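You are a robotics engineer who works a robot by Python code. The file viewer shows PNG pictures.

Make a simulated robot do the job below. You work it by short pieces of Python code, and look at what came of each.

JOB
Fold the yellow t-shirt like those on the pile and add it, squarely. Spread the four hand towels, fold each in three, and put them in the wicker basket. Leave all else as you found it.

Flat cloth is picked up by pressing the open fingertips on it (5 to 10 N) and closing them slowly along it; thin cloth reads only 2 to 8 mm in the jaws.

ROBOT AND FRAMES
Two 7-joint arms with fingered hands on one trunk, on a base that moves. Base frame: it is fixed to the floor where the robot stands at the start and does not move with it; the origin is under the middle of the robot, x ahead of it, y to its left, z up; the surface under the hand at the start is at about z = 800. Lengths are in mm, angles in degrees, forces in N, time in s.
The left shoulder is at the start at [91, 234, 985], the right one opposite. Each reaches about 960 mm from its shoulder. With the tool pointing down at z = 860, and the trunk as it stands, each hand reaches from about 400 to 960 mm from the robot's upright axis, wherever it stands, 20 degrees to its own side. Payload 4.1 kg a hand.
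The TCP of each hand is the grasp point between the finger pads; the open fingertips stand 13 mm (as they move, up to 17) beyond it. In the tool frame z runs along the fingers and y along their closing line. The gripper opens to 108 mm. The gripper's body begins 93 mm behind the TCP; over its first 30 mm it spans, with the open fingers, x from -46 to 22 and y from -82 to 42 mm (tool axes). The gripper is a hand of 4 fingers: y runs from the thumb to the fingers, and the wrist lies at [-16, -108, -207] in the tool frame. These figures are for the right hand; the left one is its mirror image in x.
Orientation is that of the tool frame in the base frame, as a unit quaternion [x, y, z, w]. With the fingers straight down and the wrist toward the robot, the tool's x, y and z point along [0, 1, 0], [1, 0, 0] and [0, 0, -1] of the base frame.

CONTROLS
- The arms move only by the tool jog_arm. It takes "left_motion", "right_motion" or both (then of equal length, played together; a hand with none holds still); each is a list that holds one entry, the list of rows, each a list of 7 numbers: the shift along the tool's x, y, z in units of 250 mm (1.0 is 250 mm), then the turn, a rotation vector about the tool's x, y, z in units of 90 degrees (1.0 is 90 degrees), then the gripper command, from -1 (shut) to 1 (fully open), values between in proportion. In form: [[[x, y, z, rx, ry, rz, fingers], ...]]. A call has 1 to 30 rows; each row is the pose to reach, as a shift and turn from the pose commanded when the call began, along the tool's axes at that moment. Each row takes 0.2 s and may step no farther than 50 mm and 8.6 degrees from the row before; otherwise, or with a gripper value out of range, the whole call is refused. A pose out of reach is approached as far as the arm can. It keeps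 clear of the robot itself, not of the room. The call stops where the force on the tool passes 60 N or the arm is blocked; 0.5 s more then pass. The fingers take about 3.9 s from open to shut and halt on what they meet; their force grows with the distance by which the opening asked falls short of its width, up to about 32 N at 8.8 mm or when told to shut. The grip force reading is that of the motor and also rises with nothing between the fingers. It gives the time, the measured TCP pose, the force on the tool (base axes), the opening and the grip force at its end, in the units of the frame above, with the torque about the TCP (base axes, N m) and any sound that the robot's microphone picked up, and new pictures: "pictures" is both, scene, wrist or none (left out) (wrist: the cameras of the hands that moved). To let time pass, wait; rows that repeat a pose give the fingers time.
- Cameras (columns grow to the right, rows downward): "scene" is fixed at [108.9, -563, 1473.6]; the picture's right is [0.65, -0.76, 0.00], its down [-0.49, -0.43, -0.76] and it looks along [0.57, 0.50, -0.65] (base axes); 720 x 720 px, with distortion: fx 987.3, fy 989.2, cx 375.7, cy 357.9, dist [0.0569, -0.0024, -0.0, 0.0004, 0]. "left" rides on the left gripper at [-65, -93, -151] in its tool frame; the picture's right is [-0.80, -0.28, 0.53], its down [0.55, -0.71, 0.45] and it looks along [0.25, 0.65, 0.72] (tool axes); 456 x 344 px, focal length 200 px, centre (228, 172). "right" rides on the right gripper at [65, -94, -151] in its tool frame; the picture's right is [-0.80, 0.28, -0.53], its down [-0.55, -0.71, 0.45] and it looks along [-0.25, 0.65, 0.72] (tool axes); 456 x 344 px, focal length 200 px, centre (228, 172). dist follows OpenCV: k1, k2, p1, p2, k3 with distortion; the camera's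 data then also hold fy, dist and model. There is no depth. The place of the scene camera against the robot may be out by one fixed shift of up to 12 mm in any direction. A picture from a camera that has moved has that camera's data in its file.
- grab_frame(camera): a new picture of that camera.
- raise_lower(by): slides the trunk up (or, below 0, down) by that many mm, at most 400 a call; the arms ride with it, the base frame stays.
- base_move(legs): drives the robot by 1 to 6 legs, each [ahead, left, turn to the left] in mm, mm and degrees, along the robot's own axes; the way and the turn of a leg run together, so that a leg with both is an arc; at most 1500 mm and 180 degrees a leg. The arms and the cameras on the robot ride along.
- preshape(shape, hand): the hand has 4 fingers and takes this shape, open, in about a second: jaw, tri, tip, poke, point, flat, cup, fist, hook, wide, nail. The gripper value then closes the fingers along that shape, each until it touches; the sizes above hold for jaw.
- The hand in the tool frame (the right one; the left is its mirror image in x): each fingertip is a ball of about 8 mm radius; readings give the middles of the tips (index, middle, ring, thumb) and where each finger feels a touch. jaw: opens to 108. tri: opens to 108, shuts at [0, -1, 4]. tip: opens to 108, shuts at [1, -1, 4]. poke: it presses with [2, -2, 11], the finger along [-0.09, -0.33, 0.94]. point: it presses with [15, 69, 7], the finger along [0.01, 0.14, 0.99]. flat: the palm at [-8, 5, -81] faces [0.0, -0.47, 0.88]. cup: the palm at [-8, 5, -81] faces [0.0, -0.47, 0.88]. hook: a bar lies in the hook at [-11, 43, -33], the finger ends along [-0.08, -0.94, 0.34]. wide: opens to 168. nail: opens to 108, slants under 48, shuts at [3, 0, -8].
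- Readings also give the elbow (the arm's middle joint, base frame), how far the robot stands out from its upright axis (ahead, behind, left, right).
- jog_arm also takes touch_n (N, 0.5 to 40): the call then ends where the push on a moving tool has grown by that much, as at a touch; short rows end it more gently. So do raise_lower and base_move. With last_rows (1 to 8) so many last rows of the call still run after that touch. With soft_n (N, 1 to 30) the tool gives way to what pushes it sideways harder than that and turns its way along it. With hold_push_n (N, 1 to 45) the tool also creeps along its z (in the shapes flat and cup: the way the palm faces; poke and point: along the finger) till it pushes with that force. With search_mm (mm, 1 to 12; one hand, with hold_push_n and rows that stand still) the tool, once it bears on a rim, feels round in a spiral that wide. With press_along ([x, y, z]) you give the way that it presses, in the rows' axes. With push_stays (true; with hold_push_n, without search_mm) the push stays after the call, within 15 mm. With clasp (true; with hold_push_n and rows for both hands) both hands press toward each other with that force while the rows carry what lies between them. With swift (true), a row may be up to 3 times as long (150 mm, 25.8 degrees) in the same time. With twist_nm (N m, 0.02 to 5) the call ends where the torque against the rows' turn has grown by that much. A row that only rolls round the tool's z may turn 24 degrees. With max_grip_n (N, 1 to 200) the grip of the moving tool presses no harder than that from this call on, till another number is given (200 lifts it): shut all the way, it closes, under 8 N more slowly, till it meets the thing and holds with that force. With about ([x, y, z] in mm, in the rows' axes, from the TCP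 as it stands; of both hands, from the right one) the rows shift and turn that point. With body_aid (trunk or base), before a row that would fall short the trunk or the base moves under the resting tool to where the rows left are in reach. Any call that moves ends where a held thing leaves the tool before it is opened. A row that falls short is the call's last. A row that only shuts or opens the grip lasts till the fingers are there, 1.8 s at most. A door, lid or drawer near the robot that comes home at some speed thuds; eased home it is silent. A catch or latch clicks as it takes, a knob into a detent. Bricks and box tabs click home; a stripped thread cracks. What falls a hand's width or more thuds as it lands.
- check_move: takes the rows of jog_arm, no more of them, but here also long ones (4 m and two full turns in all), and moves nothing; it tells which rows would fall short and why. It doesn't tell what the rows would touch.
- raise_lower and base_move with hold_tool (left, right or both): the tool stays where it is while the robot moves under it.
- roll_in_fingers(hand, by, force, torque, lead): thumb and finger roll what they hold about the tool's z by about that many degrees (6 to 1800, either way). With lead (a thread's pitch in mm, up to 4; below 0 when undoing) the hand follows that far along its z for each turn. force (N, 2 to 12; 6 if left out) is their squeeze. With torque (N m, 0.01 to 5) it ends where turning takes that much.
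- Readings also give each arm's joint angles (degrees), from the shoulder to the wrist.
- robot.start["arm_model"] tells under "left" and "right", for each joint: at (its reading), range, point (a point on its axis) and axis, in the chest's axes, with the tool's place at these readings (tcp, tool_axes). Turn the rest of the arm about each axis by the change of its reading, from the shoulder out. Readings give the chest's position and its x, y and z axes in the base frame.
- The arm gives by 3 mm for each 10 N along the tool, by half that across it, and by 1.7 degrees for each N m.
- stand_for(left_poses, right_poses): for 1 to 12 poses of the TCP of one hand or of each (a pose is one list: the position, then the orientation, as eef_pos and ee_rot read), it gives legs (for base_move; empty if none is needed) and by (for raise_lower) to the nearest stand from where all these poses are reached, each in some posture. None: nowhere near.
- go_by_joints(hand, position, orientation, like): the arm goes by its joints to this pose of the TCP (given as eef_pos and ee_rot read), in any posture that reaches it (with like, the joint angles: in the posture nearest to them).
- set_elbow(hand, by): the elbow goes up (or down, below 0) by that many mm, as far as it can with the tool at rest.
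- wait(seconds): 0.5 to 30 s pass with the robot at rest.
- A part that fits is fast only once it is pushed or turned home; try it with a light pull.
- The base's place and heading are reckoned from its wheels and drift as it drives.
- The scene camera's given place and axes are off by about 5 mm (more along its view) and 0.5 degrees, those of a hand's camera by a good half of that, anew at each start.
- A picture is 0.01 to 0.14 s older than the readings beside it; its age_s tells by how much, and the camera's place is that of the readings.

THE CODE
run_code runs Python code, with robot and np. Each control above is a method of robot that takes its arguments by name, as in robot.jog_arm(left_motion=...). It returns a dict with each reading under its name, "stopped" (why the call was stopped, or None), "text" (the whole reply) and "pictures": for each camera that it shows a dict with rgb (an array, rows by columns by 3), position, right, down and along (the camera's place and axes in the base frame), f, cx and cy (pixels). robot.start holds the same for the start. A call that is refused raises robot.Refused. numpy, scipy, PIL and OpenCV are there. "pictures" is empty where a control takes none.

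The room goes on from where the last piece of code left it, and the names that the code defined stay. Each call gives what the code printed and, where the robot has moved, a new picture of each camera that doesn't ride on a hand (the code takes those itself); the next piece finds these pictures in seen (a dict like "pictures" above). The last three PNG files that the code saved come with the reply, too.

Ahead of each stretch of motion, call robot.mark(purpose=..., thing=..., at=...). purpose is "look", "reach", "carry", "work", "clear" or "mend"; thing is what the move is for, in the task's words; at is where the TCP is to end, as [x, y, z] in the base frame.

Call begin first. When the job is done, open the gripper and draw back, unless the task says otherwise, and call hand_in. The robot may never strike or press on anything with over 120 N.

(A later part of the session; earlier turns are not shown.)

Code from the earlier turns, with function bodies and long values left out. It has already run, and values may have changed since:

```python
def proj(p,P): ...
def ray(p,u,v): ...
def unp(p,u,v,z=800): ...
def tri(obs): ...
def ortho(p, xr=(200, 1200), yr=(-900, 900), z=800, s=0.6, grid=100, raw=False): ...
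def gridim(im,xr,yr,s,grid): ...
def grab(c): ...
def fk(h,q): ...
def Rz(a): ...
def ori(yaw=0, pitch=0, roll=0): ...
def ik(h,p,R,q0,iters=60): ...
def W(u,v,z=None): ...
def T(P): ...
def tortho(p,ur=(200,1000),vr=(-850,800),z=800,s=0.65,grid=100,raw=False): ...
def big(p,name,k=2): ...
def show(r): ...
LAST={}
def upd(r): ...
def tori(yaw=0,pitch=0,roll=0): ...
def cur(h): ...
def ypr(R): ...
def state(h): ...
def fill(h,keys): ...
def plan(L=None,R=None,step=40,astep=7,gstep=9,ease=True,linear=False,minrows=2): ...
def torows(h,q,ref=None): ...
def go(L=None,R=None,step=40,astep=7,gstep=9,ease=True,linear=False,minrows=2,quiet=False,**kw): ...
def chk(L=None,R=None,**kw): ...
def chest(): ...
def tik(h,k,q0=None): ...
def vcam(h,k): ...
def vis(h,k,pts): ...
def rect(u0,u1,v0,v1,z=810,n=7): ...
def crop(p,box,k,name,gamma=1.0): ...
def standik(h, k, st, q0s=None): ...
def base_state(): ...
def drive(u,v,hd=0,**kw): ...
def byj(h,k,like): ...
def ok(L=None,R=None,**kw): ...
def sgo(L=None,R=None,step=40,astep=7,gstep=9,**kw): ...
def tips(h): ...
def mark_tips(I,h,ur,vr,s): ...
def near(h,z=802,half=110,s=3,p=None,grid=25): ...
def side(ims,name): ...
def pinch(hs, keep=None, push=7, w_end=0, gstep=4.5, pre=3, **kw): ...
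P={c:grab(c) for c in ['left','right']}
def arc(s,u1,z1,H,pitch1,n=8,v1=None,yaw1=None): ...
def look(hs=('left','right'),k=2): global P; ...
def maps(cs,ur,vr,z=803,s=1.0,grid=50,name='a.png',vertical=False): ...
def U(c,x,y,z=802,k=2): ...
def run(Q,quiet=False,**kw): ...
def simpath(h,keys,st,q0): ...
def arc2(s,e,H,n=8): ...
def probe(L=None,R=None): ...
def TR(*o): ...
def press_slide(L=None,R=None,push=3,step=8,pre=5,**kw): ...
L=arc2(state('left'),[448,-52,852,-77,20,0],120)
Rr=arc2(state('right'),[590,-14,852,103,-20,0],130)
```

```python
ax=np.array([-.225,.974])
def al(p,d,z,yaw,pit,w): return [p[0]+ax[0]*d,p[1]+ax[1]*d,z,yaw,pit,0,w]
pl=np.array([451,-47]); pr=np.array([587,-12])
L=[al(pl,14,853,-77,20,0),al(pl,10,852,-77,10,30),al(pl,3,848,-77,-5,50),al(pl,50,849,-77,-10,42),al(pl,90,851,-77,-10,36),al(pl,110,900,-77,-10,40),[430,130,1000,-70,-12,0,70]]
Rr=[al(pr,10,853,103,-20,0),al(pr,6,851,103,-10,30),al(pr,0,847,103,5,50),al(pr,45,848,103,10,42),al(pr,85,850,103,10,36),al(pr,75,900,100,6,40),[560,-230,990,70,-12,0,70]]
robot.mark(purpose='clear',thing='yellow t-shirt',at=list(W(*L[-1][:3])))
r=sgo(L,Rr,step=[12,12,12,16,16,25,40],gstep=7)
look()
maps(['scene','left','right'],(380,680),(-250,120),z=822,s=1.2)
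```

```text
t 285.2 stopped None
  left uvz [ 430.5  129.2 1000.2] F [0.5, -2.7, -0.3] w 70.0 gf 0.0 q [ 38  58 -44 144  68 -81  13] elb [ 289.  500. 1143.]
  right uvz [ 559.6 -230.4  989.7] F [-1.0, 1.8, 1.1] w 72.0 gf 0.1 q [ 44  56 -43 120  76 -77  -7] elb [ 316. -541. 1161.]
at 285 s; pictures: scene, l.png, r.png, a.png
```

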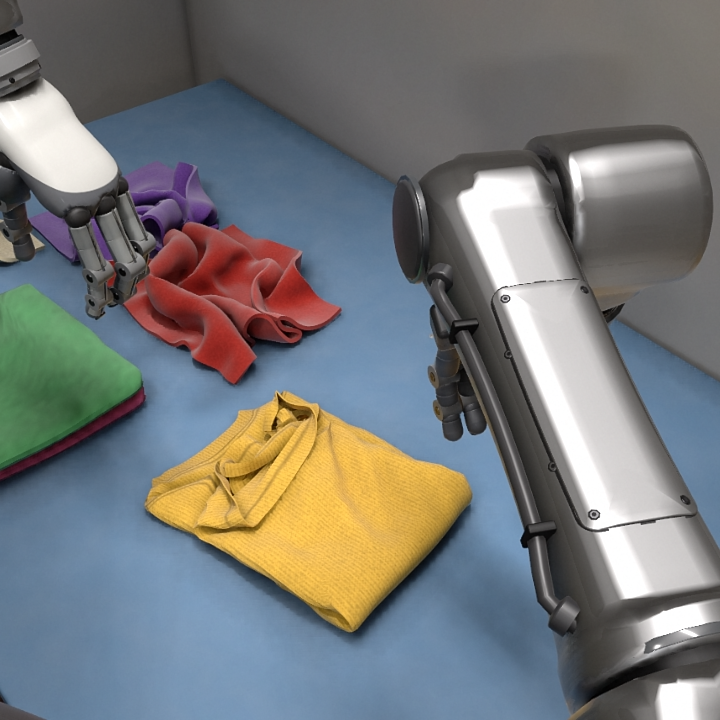

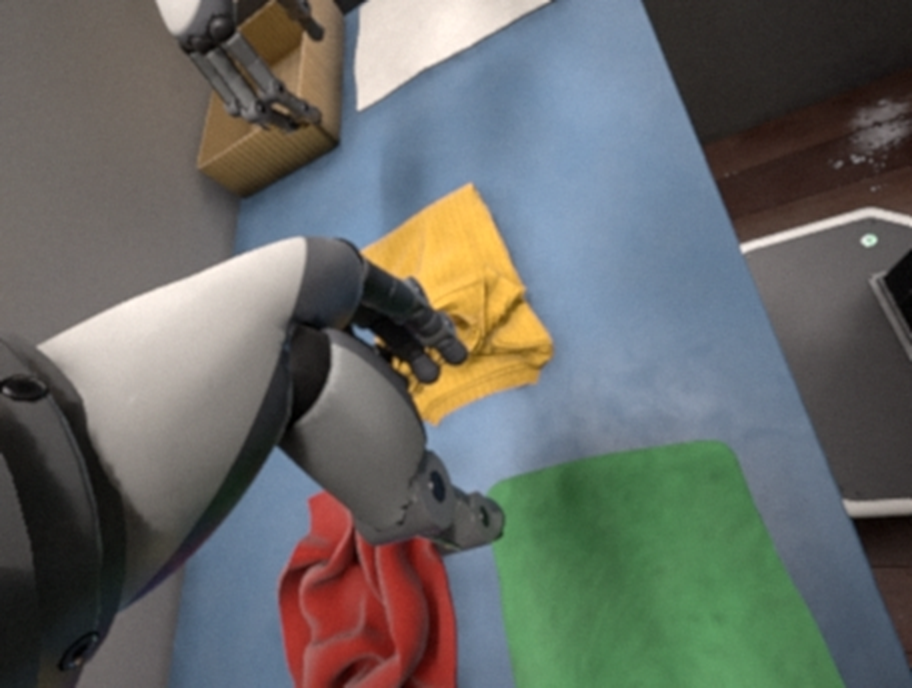

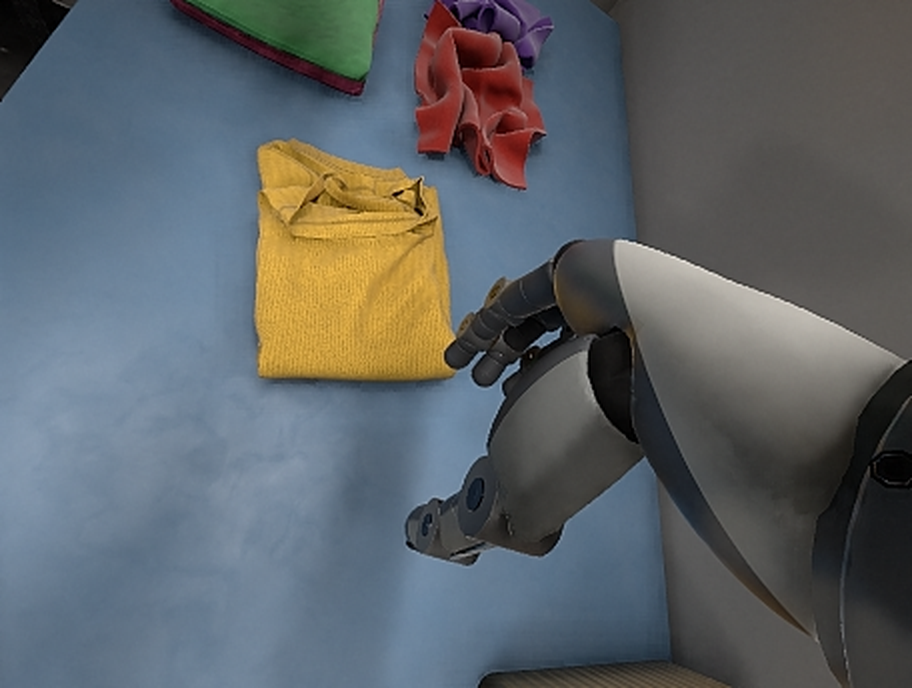

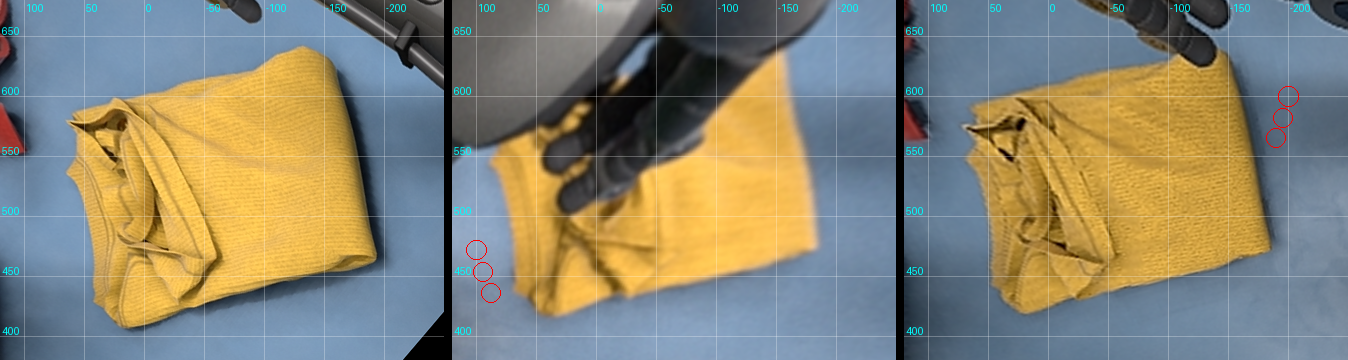

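```python
print('edge corner',TR(('scene',253,527),('right',290,236),('left',484,283)))
print('near hem corner',TR(('scene',197,524),('right',260,190)))
print('far top',TR(('scene',318,404),('right',437,213)))
print('loop',TR(('scene',216,467),('right',322,175)))
print('near fold',TR(('scene',354,630),('right',260,378),('left',472,183)))
crop(P['scene'],(130,370,400,570),3.6,'a.png',0.9)
```

```text
edge corner (array([470., -53., 814.]), array([2. , 4.9, 6.1]))
near hem corner (array([432., -24., 820.]), array([1.7, 1.7]))
far top (array([594.,  18., 832.]), array([2.7, 2.7]))
loop (array([477.,  13., 828.]), array([0.6, 0.6]))
near fold (array([ 472., -187.,  814.]), array([2.8, 2.2, 1.6]))
at 285 s; pictures: a.png
```

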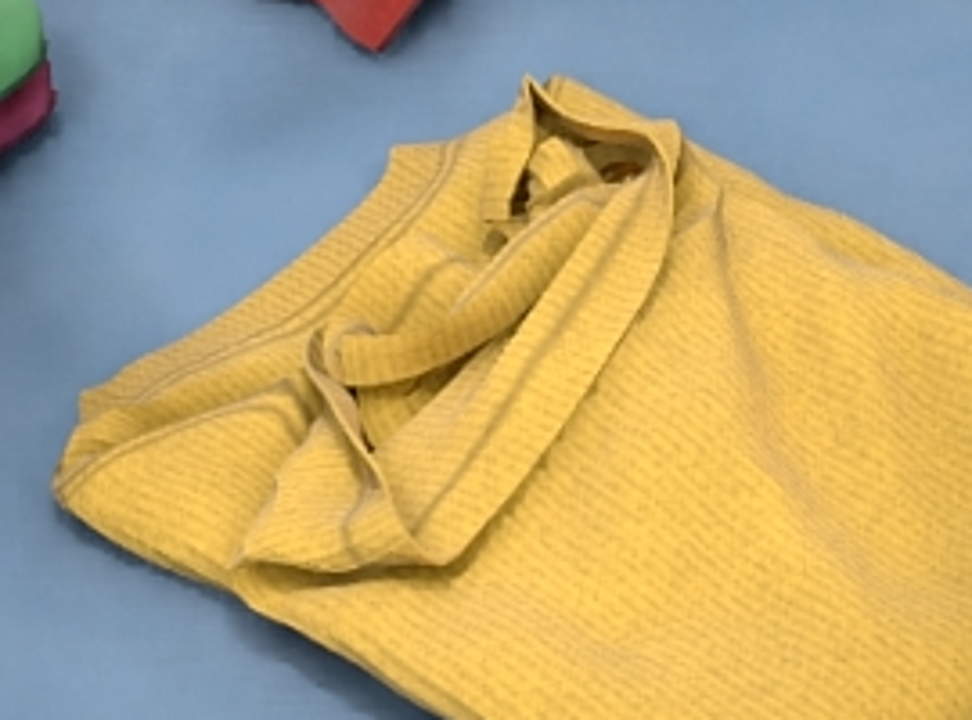

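```python
robot.mark(purpose='work',thing='folded yellow t-shirt, turned round on the table',at=list(W(528,-64,816)))
C=[528,-66]
r=sgo(None,[[535,-110,920,10,-6,0,100],[*C,850,-30,0,0,104],[*C,816,-30,1,0,104]],step=[40,30,10],astep=8)
r=sgo(None,[[*C,816,30,1,0,104]],astep=5)
look(['left'])
maps(['scene','left'],(350,710),(-250,120),z=818,s=1.2)
```

```text
t 289.9 stopped None
  left uvz [ 429.7  130.2 1000.3] F [1.7, -2.3, 0.6] w 70.3 gf 0.1 q [ 38  58 -44 144  68 -81  13] elb [ 291.  499. 1143.]
  right uvz [528.3 -64.2 820.3] F [-0.1, 0.4, 9.5] w 102.2 gf 0.1 q [  29   14  -64  103   -7 -106   96] elb [ 273. -319.  960.]
t 293.1 stopped None
  left uvz [ 430.1  129.4 1000.3] F [1.3, -2.0, 1.3] w 70.3 gf 0.1 q [ 38  58 -44 144  68 -81  13] elb [ 291.  499. 1143.]
  right uvz [529.9 -65.9 818.9] F [-1.4, -2.0, 16.4] w 100.8 gf 0.1 q [ 36  37 -74 114  10 -63  61] elb [ 304. -450. 1037.]
at 293 s; pictures: scene, l.png, a.png
```

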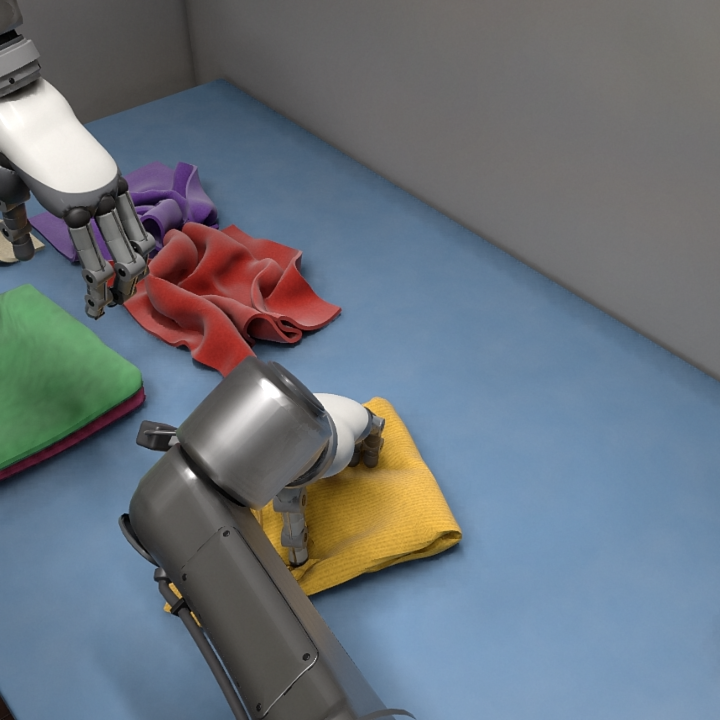

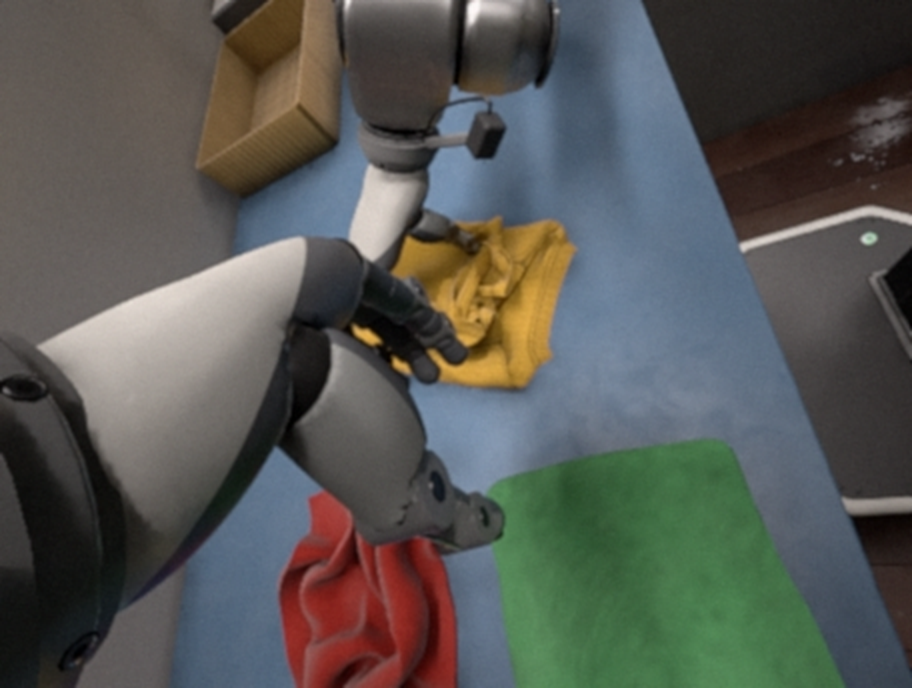

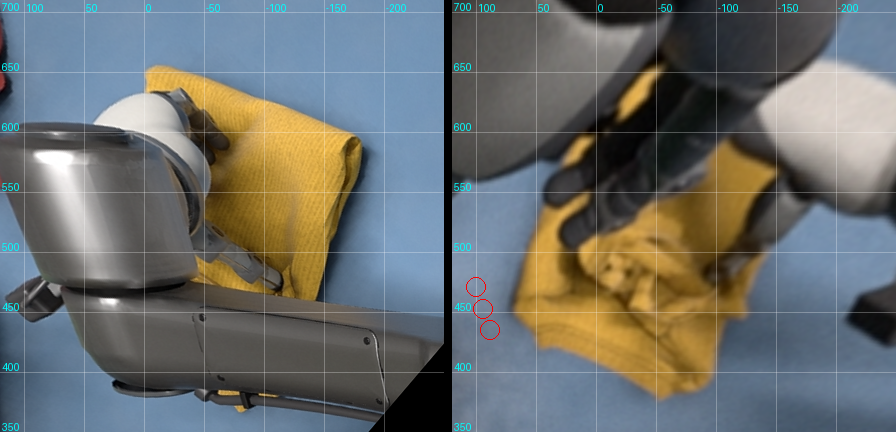

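```python
s=state('right')
r=sgo(None,[[529,-67,s[2]+4,60,1,0,104],[525,-70,s[2]+4,142,1,0,104]],astep=6)
look(['left'])
maps(['scene','left'],(350,710),(-250,120),z=818,s=1.2)
```

```text
t 297.5 stopped None
  left uvz [ 430.3  129.9 1000.2] F [0.7, -2.9, 0.2] w 70.3 gf 0.1 q [ 38  58 -44 144  67 -81  13] elb [ 290.  499. 1144.]
  right uvz [523.9 -69.3 819.7] F [1.9, 1.7, 10.3] w 101.6 gf 0.1 q [ 70  32 -88  84 120 -64 -92] elb [ 444. -364. 1194.]
at 298 s; pictures: scene, l.png, a.png
```

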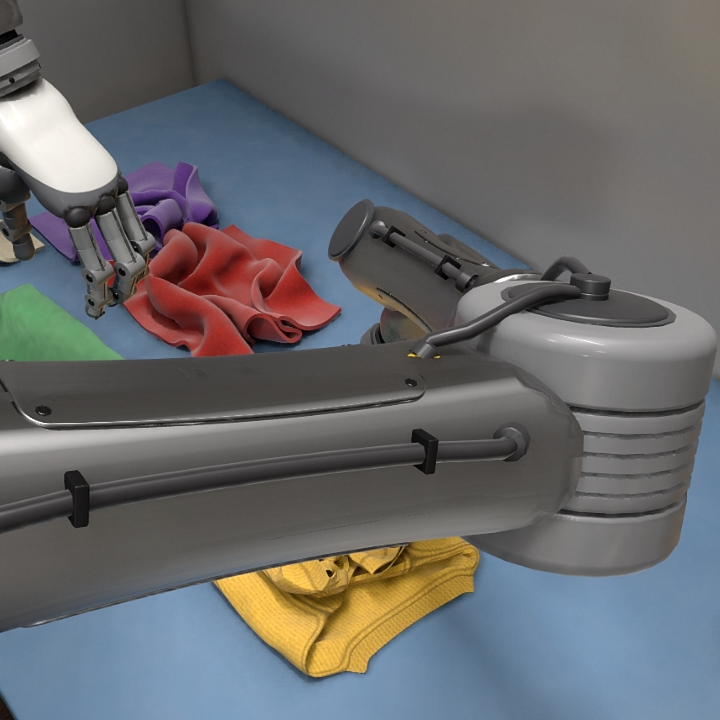

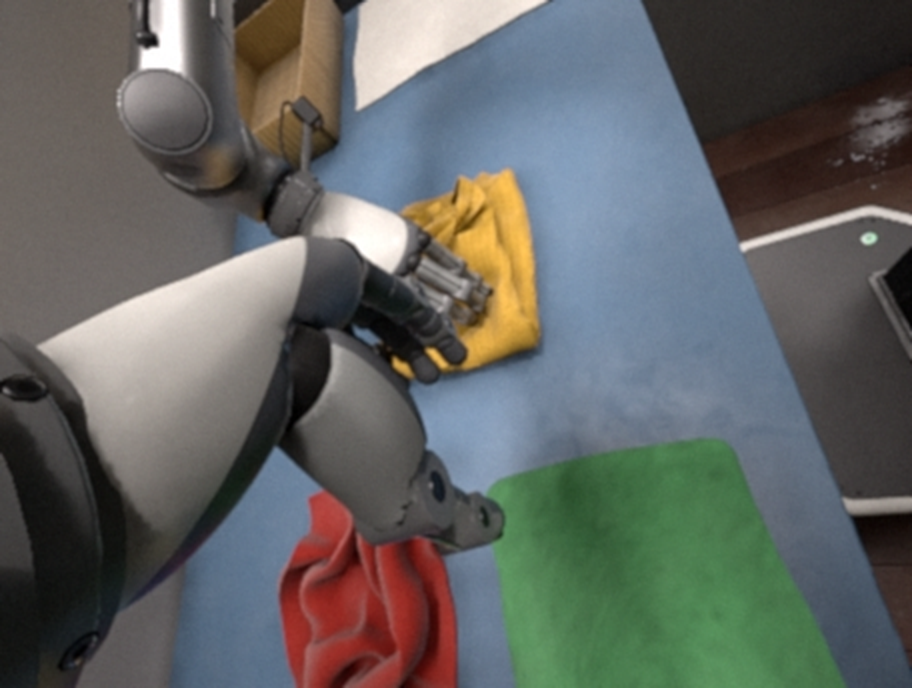

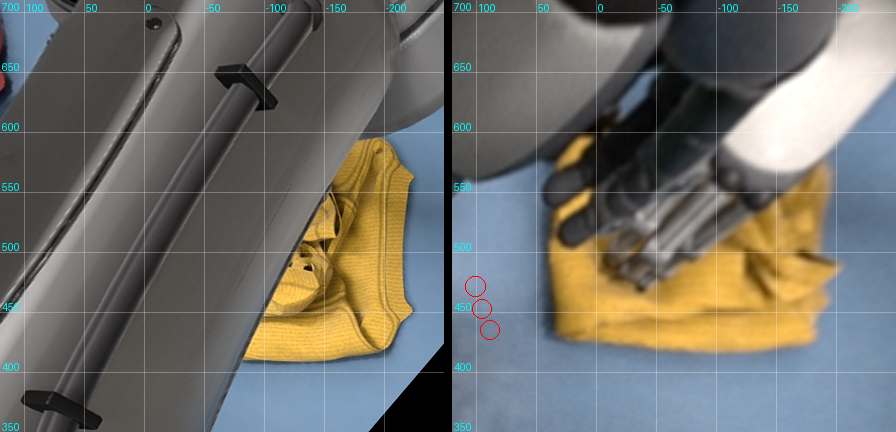

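```python
robot.mark(purpose='reach',thing='folded yellow t-shirt, corners of the fold',at=list(W(450,20,815)))
r=sgo([[435,120,990,-75,-10,0,60],[445,60,930,-88,-4,0,50]],[[530,-68,870,138,0,0,90],[590,-40,930,92,-4,0,50]],step=[20,35])
look()
maps(['scene','left','right'],(370,660),(-230,100),z=815,s=1.4,grid=25)
```

```text
t 298.8 stopped stopped in row 4 (right hand): the held thing left the tool; the commanded pose is now the measured one
  left uvz [435.6 119.6 989.7] F [2.3, -1.5, 0.9] w 60.2 gf 0.1 q [ 37  57 -44 143  68 -78   7] elb [ 290.  496. 1135.]
  right uvz [528.9 -69.6 866.3] F [0.3, 0.1, -1.9] w 92.1 gf 0.8 q [ 75  36 -89  92 120 -60 -84] elb [ 447. -384. 1233.]
at 299 s; pictures: scene, l.png, r.png, a.png
```

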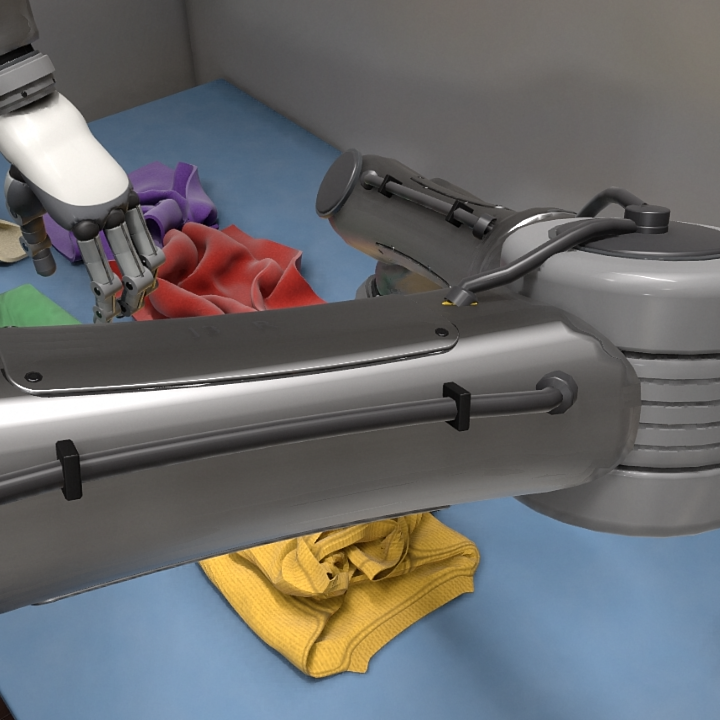

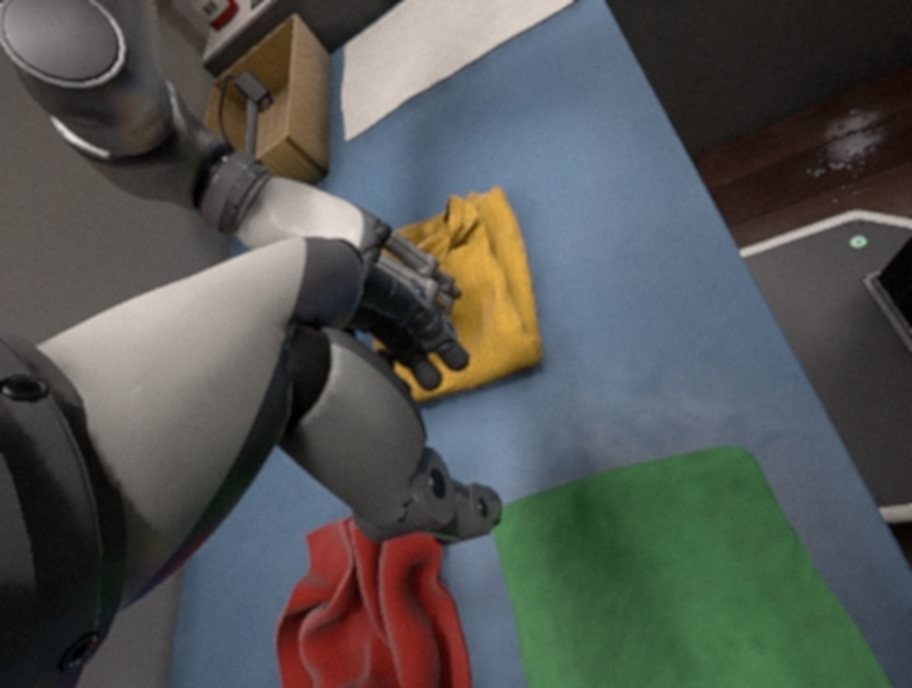

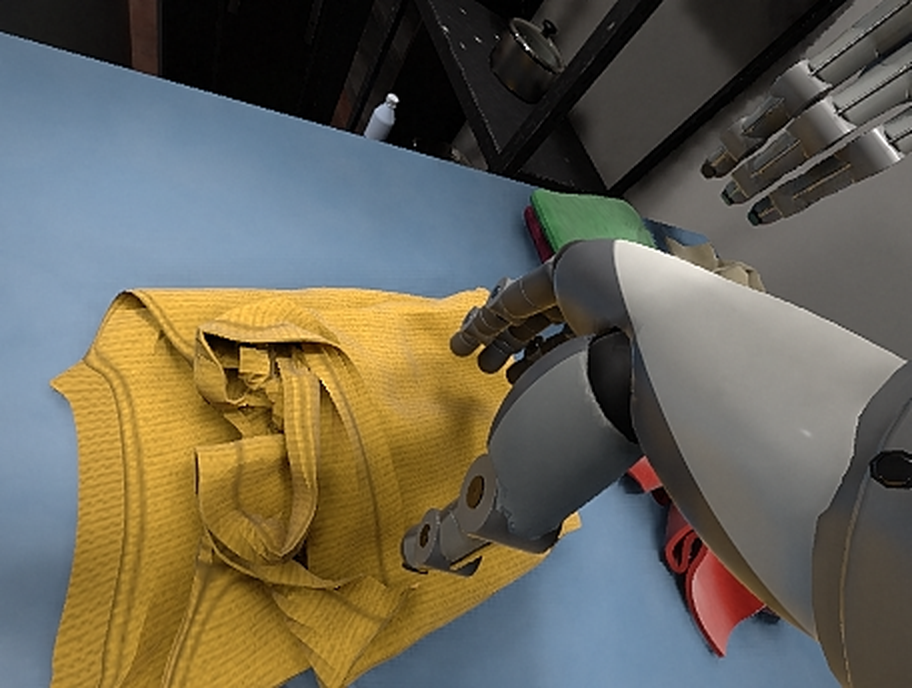

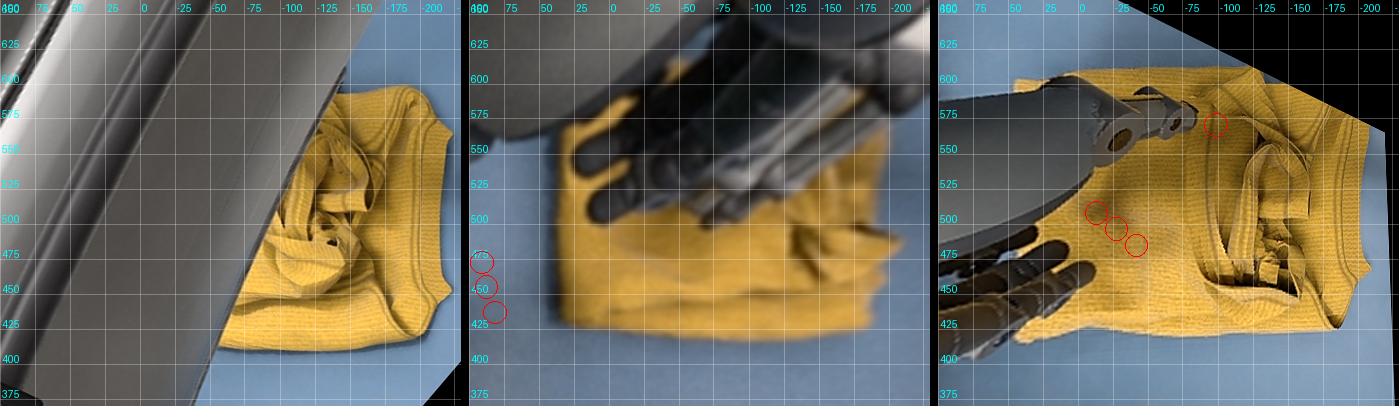

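```python
r=sgo([[443,55,915,-88,-2,0,50],[445,23,850,-90,3,0,50]],[[570,-10,905,105,-3,0,60],[583,23,850,90,-1,0,50]],step=[35,25])
look()
side([near('left',z=812),near('right',z=812)],'a.png')
```

```text
t 301.1 stopped None
  left uvz [444.5  22.6 850.3] F [1.6, -2.0, 0.6] w 49.8 gf 0.0 q [ 30  42 -55 124  61 -60 -20] elb [ 275.  432. 1038.]
  right uvz [582.8  22.9 850.3] F [1.1, 0.3, -0.6] w 49.3 gf 0.0 q [  84   29 -107   93   98  -20  -20] elb [ 466. -327. 1266.]
at 301 s; pictures: scene, l.png, r.png, a.png
```

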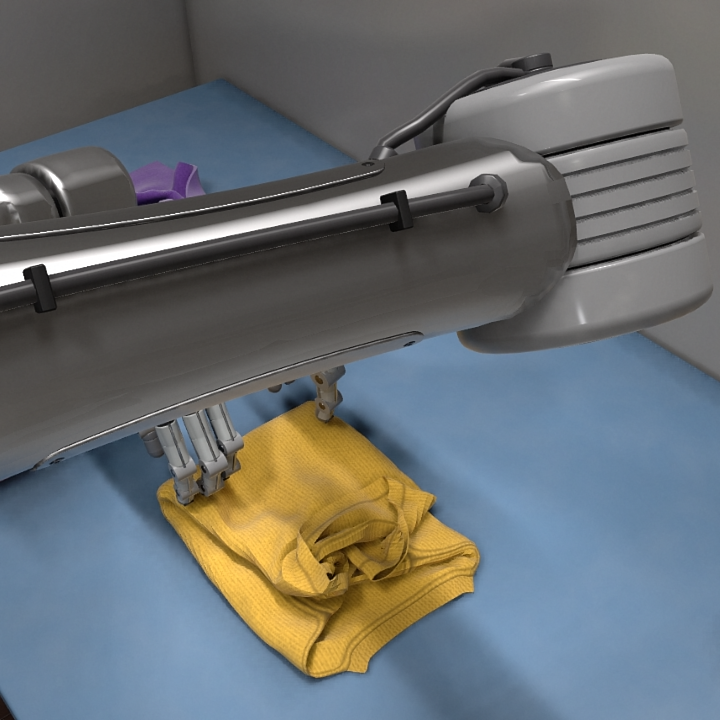

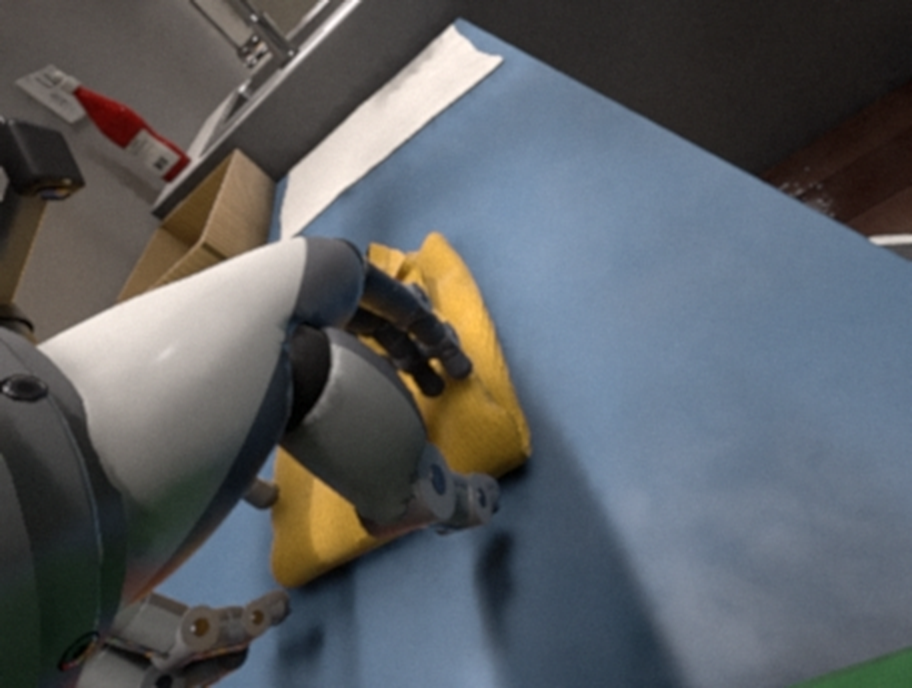

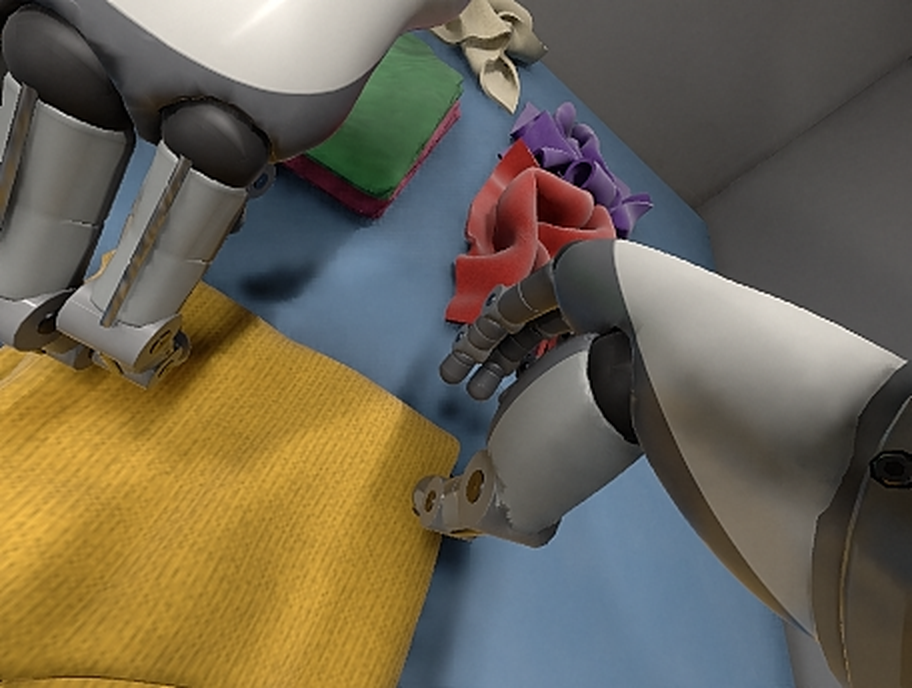

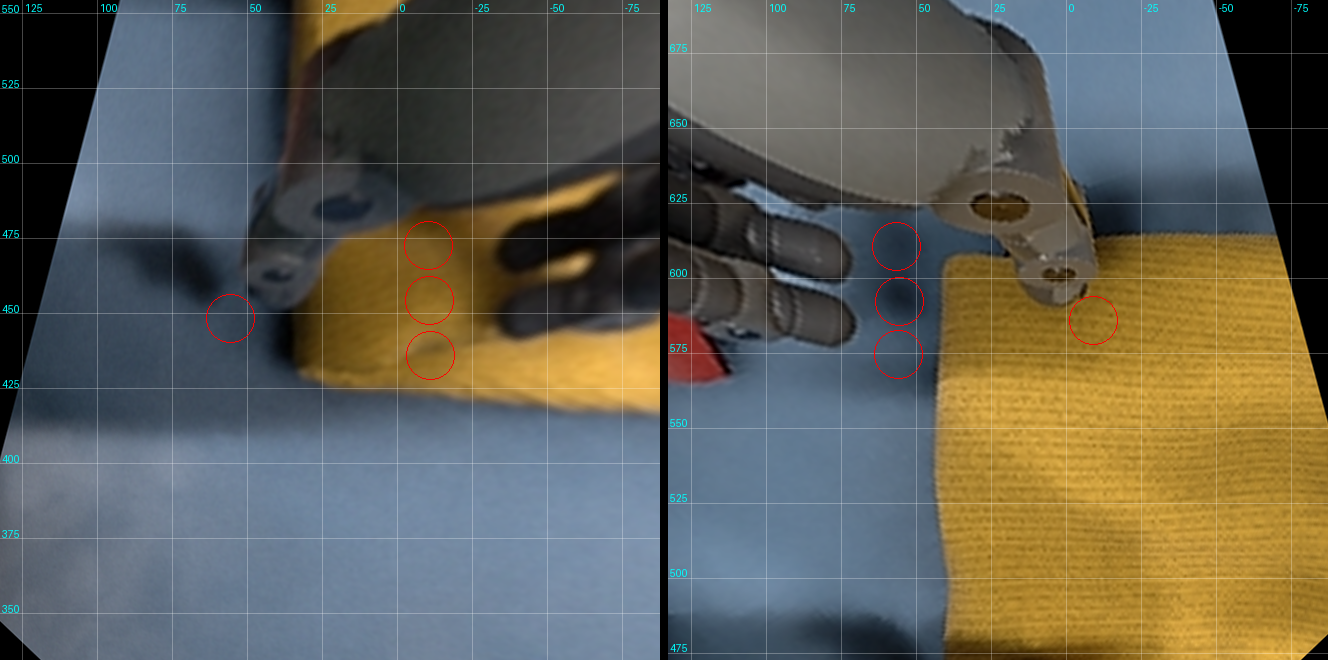

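```python
sgo([[445,17,820,-90,3,0,50]],[[583,21,820,90,-1,0,50]],step=12,quiet=True)
r=pinch(['left','right'],{'left':1,'right':-1},push=8,max_grip_n=20)
assert min(LAST['left_grip_width'],LAST['right_grip_width'])>4
L=[[444,-12,880,-90,3,0],[440,-5,980,-90,5,0],[425,40,1080,-89,8,0],[370,200,1110,-87,12,0],[313,378,1100,-86,12,0]]
Rr=[[585,-10,880,90,0,0],[583,-3,980,90,2,0],[568,43,1080,91,8,0],[513,207,1110,93,15,0],[456,389,1100,94,18,0]]
L2=[[314,368,1045,-86,8,0],[320,290,955,-86,0,0],[326,215,888,-86,-10,0],[329,170,860,-86,-15,0]]
R2=[[457,379,1045,94,18,0],[463,301,955,94,18,0],[469,226,888,94,18,0],[472,181,860,94,18,0]]
assert ok(L+L2,Rr+R2)
for k in L[3:]+L2: print(k,[np.round(x) for x in tik('left',k)])
robot.mark(purpose='carry',thing='folded yellow t-shirt to the pile',at=list(W(329,170,860)))
r=go(L[:3],Rr[:3],step=25)
look()
```

```text
t 306.5 stopped None
  left uvz [446.   -5.8 818.7] F [2.2, 0.4, 9.1] w 8.4 gf 20.3 q [ 29  37 -58 119  57 -59 -20] elb [ 277.  404. 1017.]
  right uvz [582.7  -1.  814.2] F [0.4, 4.1, 8.1] w 11.5 gf 19.8 q [  78   30 -106   91   98  -20  -24] elb [ 458. -342. 1234.]
['left_fingertips: [[-8.8, 9.9, 3.5], [9.6, 11.0, 3.1], [28.0, 8.3, 1.3], [-1.3, -12.0, 3.5]]', 'right_fingertips: [[7.6, 13.6, 3.7], [-10.3, 12.6, 3.0], [-27.2, 8.2, 0.5], [2.5, -5.4, 0.7]]']
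[370, 200, 1110, -87, 12, 0] [array([ 26.,  95., -20., 141., 134., -48., -46.]), np.float64(16.0), array([ 146.,  589., 1330.]), array([ 398.,  362., 1285.])]
[313, 378, 1100, -86, 12, 0] [array([-41.,  82.,  47., 129., 137., -75., -65.]), np.float64(0.0), array([ -18.,  590., 1276.]), array([ 319.,  528., 1280.])]
[314, 368, 1045, -86, 8, 0] [array([-42.,  86.,  37., 133., 130., -66., -67.]), np.float64(0.0), array([  -6.,  592., 1292.]), array([ 321.,  505., 1235.])]
[320, 290, 955, -86, 0, 0] [array([-14.,  80.,  -3., 141., 101., -60., -48.]), np.float64(14.0), array([  55.,  592., 1212.]), array([ 343.,  412., 1154.])]
[326, 215, 888, -86, -10, 0] [array([  -4.,   26.,   -7.,  141.,   61., -112.,  -41.]), np.float64(22.0), array([ 74., 381., 936.]), array([ 365.,  296., 1097.])]
[329, 170, 860, -86, -15, 0] [array([  -3.,   22.,  -21.,  141.,   42., -112.,  -39.]), np.float64(10.0), array([ 76., 344., 921.]), array([ 353.,  222., 1081.])]
t 309.9 stopped None
  left uvz [ 425.8   39.6 1081. ] F [3.0, -2.0, -1.9] w 3.9 gf 20.2 q [ 43  53 -35 143  85 -70  -2] elb [ 325.  471. 1141.]
  right uvz [ 567.7   41.3 1080.9] F [-0.5, 1.5, -0.3] w 8.7 gf 19.6 q [ 96  44 -92 110 111 -28 -18] elb [ 443. -389. 1384.]
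at 310 s; pictures: scene, l.png, r.png
```

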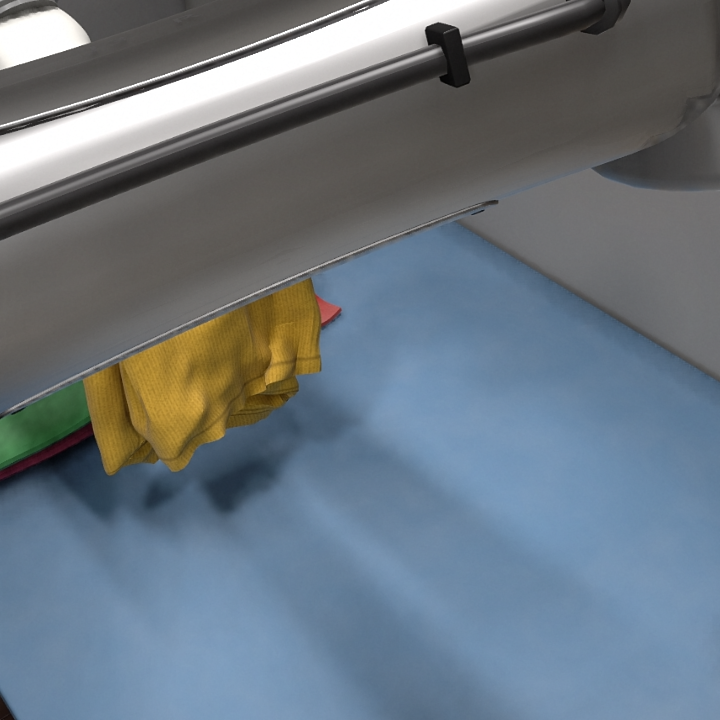

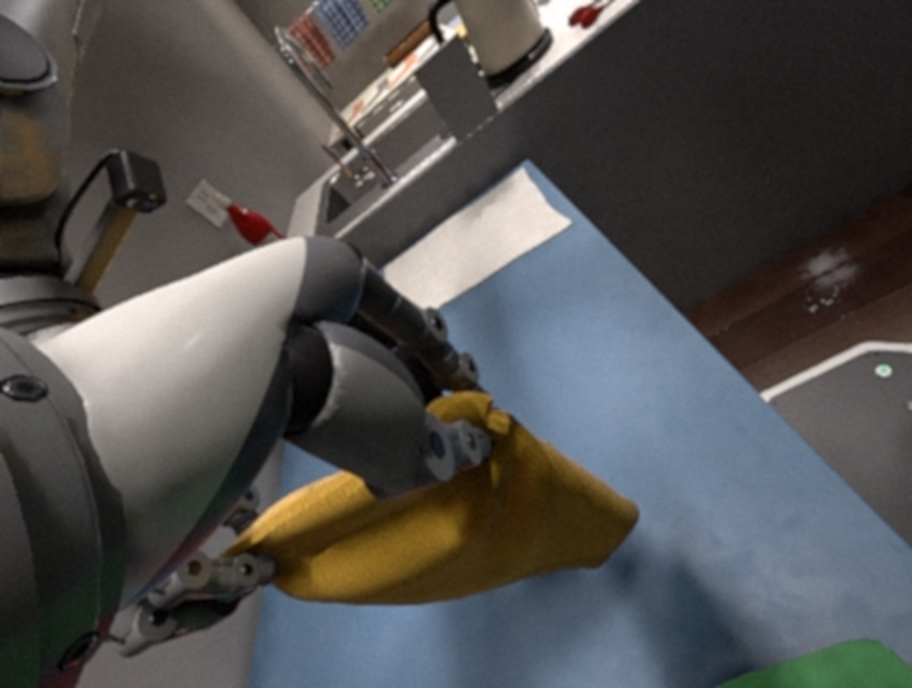

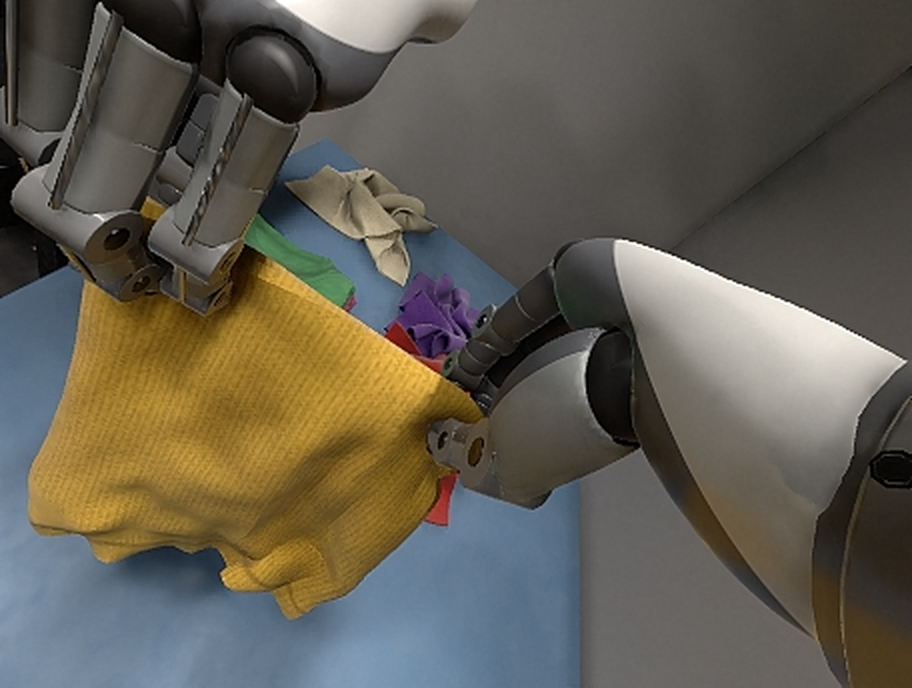

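```python
r=upd(robot.raise_lower(by=125,hold_tool='both')); show(r)
assert ok(L[3:]+L2,Rr[3:]+R2)
q=None
for k in L[3:]+L2:
    q,e,el,wr=tik('left',k,q); print(k,q.round(),round(e),el.round())
```

```text
t 312.8 stopped None
  left uvz [ 425.7   39.9 1080.5] F [3.1, -1.3, -1.7] w 3.9 gf 20.2 q [ 30  49 -45 137  70 -64 -13] elb [ 271.  466. 1197.]
  right uvz [ 567.8   41.8 1079.9] F [-1.0, 1.6, -1.6] w 8.7 gf 19.7 q [  88   38 -100  105  102  -18  -19] elb [ 457. -368. 1441.]
[370, 200, 1110, -87, 12, 0] [  0.  56.  -3. 141.  97. -75. -38.] 7 [ 107.  531. 1194.]
[313, 378, 1100, -86, 12, 0] [-27.  64.  25. 129. 116. -81. -67.] 0 [ -23.  561. 1269.]
[314, 368, 1045, -86, 8, 0] [-25.  62.  15. 129. 106. -78. -67.] 0 [ -19.  554. 1251.]
[320, 290, 955, -86, 0, 0] [-17.  56. -10. 133.  77. -71. -55.] 0 [  11.  527. 1193.]
[326, 215, 888, -86, -10, 0] [ -8.  44. -31. 131.  49. -76. -42.] 0 [  47.  468. 1121.]
[329, 170, 860, -86, -15, 0] [ -5.  37. -39. 127.  37. -80. -37.] 0 [  67.  426. 1088.]
at 313 s; pictures: scene
```

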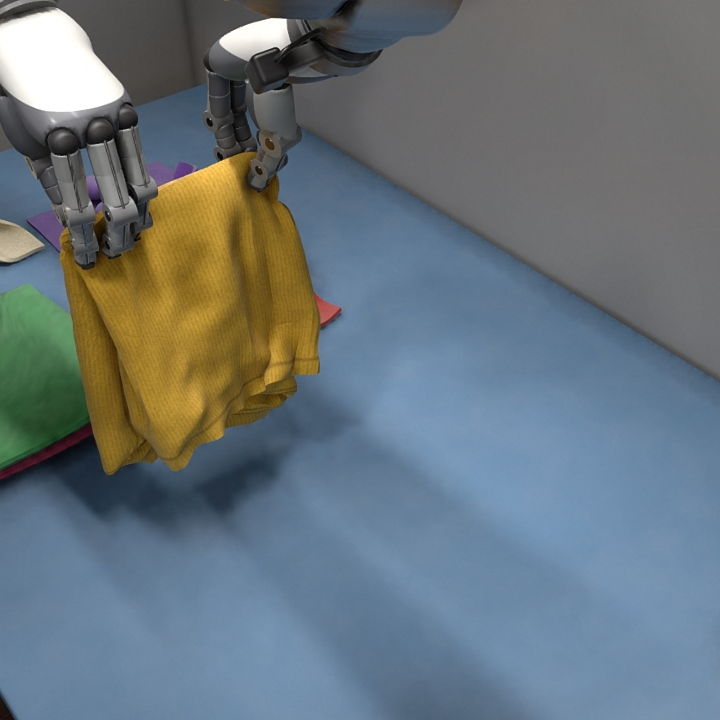

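```python
look(())
print('near shoulder',TR(('scene',107,473),('left',637,513)))
print('hem near',TR(('scene',178,470),('right',103,561)),'hem far',TR(('scene',320,372),('right',292,618)))
r=go(L[3:],Rr[3:],step=28)
look()
```

```text
near shoulder (array([393.,  34., 864.]), array([4.4, 4.4]))
hem near (array([450.,  -8., 858.]), array([17.1, 17.1])) hem far (array([580., -12., 897.]), array([1.7, 1.7]))
t 317.7 stopped None
  left uvz [ 312.8  377.7 1099. ] F [4.0, -1.8, -0.3] w 3.9 gf 20.2 q [-39  87  21 127 131 -58 -81] elb [   6.  591. 1414.]
  right uvz [ 455.9  389.6 1100.9] F [-0.7, 1.4, -1.6] w 8.7 gf 20.1 q [ 88  -4 -93  77  70 -16  17] elb [ 435. -107. 1363.]
at 318 s; pictures: scene, l.png, r.png
```

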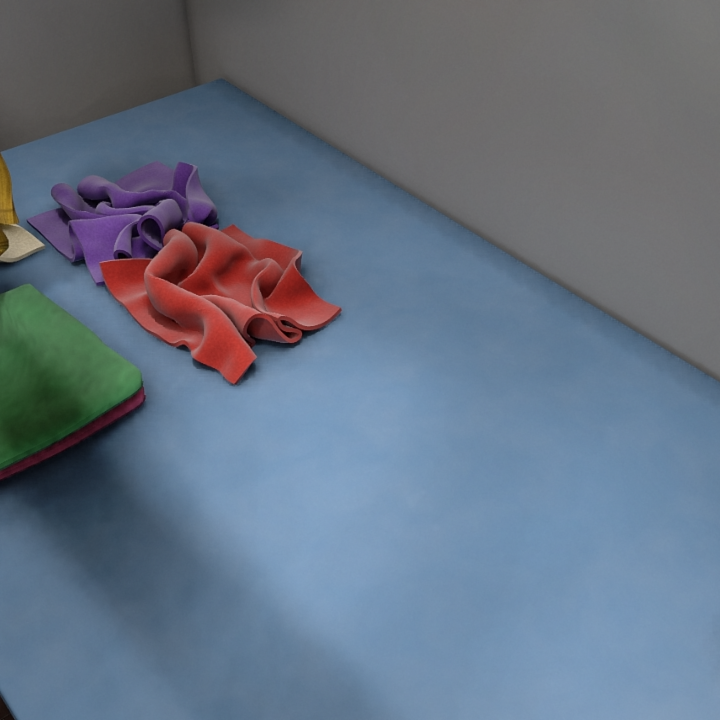

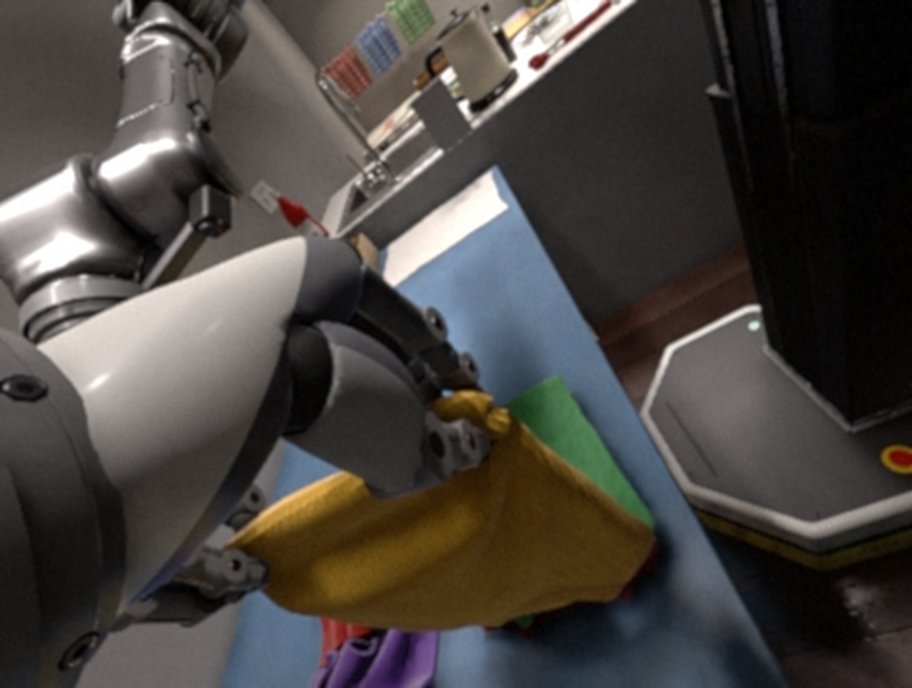

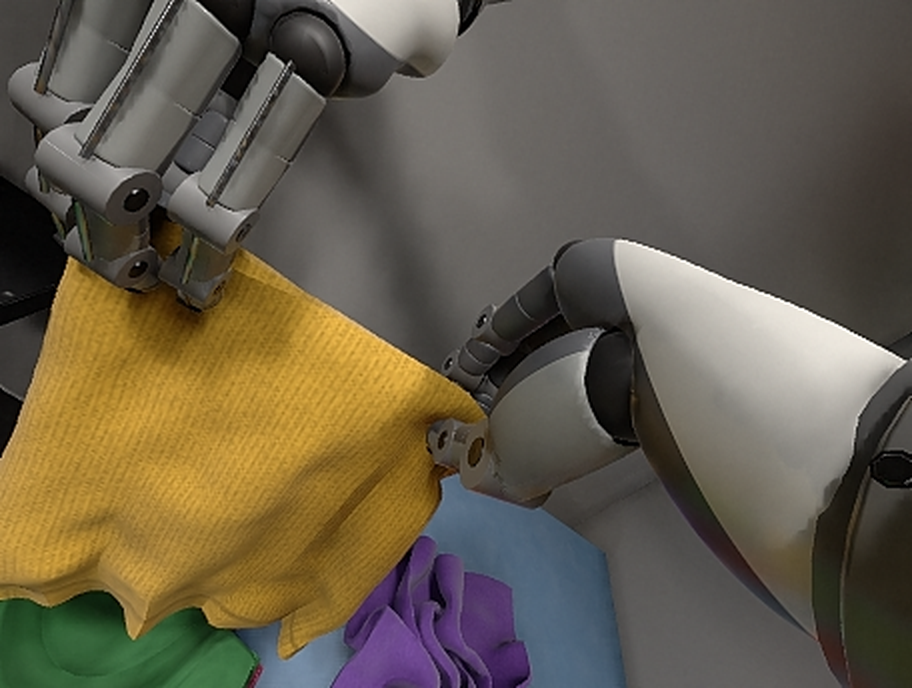

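```python
L=[[309,430,1102,-86,12,0],[307,455,1085,-86,12,0],[308,438,1048,-86,10,0],[313,375,1005,-86,5,0],[319,295,945,-86,-2,0],[326,215,886,-86,-10,0],[329,169,862,-86,-15,0]]
Rr=[[k[0]+143,k[1]+11,k[2],94,18,0] for k in L]
r=sgo(L,Rr,step=22)
look()
```

```text
CHECK: right hand would fall short: row 5 (row 5: the arm would meet the robot's body; short by 12.0 mm and 0.0 degrees; another posture of the arm reaches the last pose; with body_aid the robot looks for a place from which the rows are in reach) left fingertips at the last pose, as now bent (base frame): [[341.0, 109.0, 856.0], [360.0, 105.0, 856.0], [379.0, 108.0, 859.0], [352.0, 127.0, 863.0]]
Traceback (most recent call last):
  File "code88", line 4, in <module>
    r=sgo(L,Rr,step=22)
  File "code13", line 12, in sgo
    assert ok(L,R,step=step,astep=astep,gstep=gstep)
           ~~^^^^^^^^^^^^^^^^^^^^^^^^^^^^^^^^^^^^^^^
AssertionError
at 319 s; pictures: scene
```

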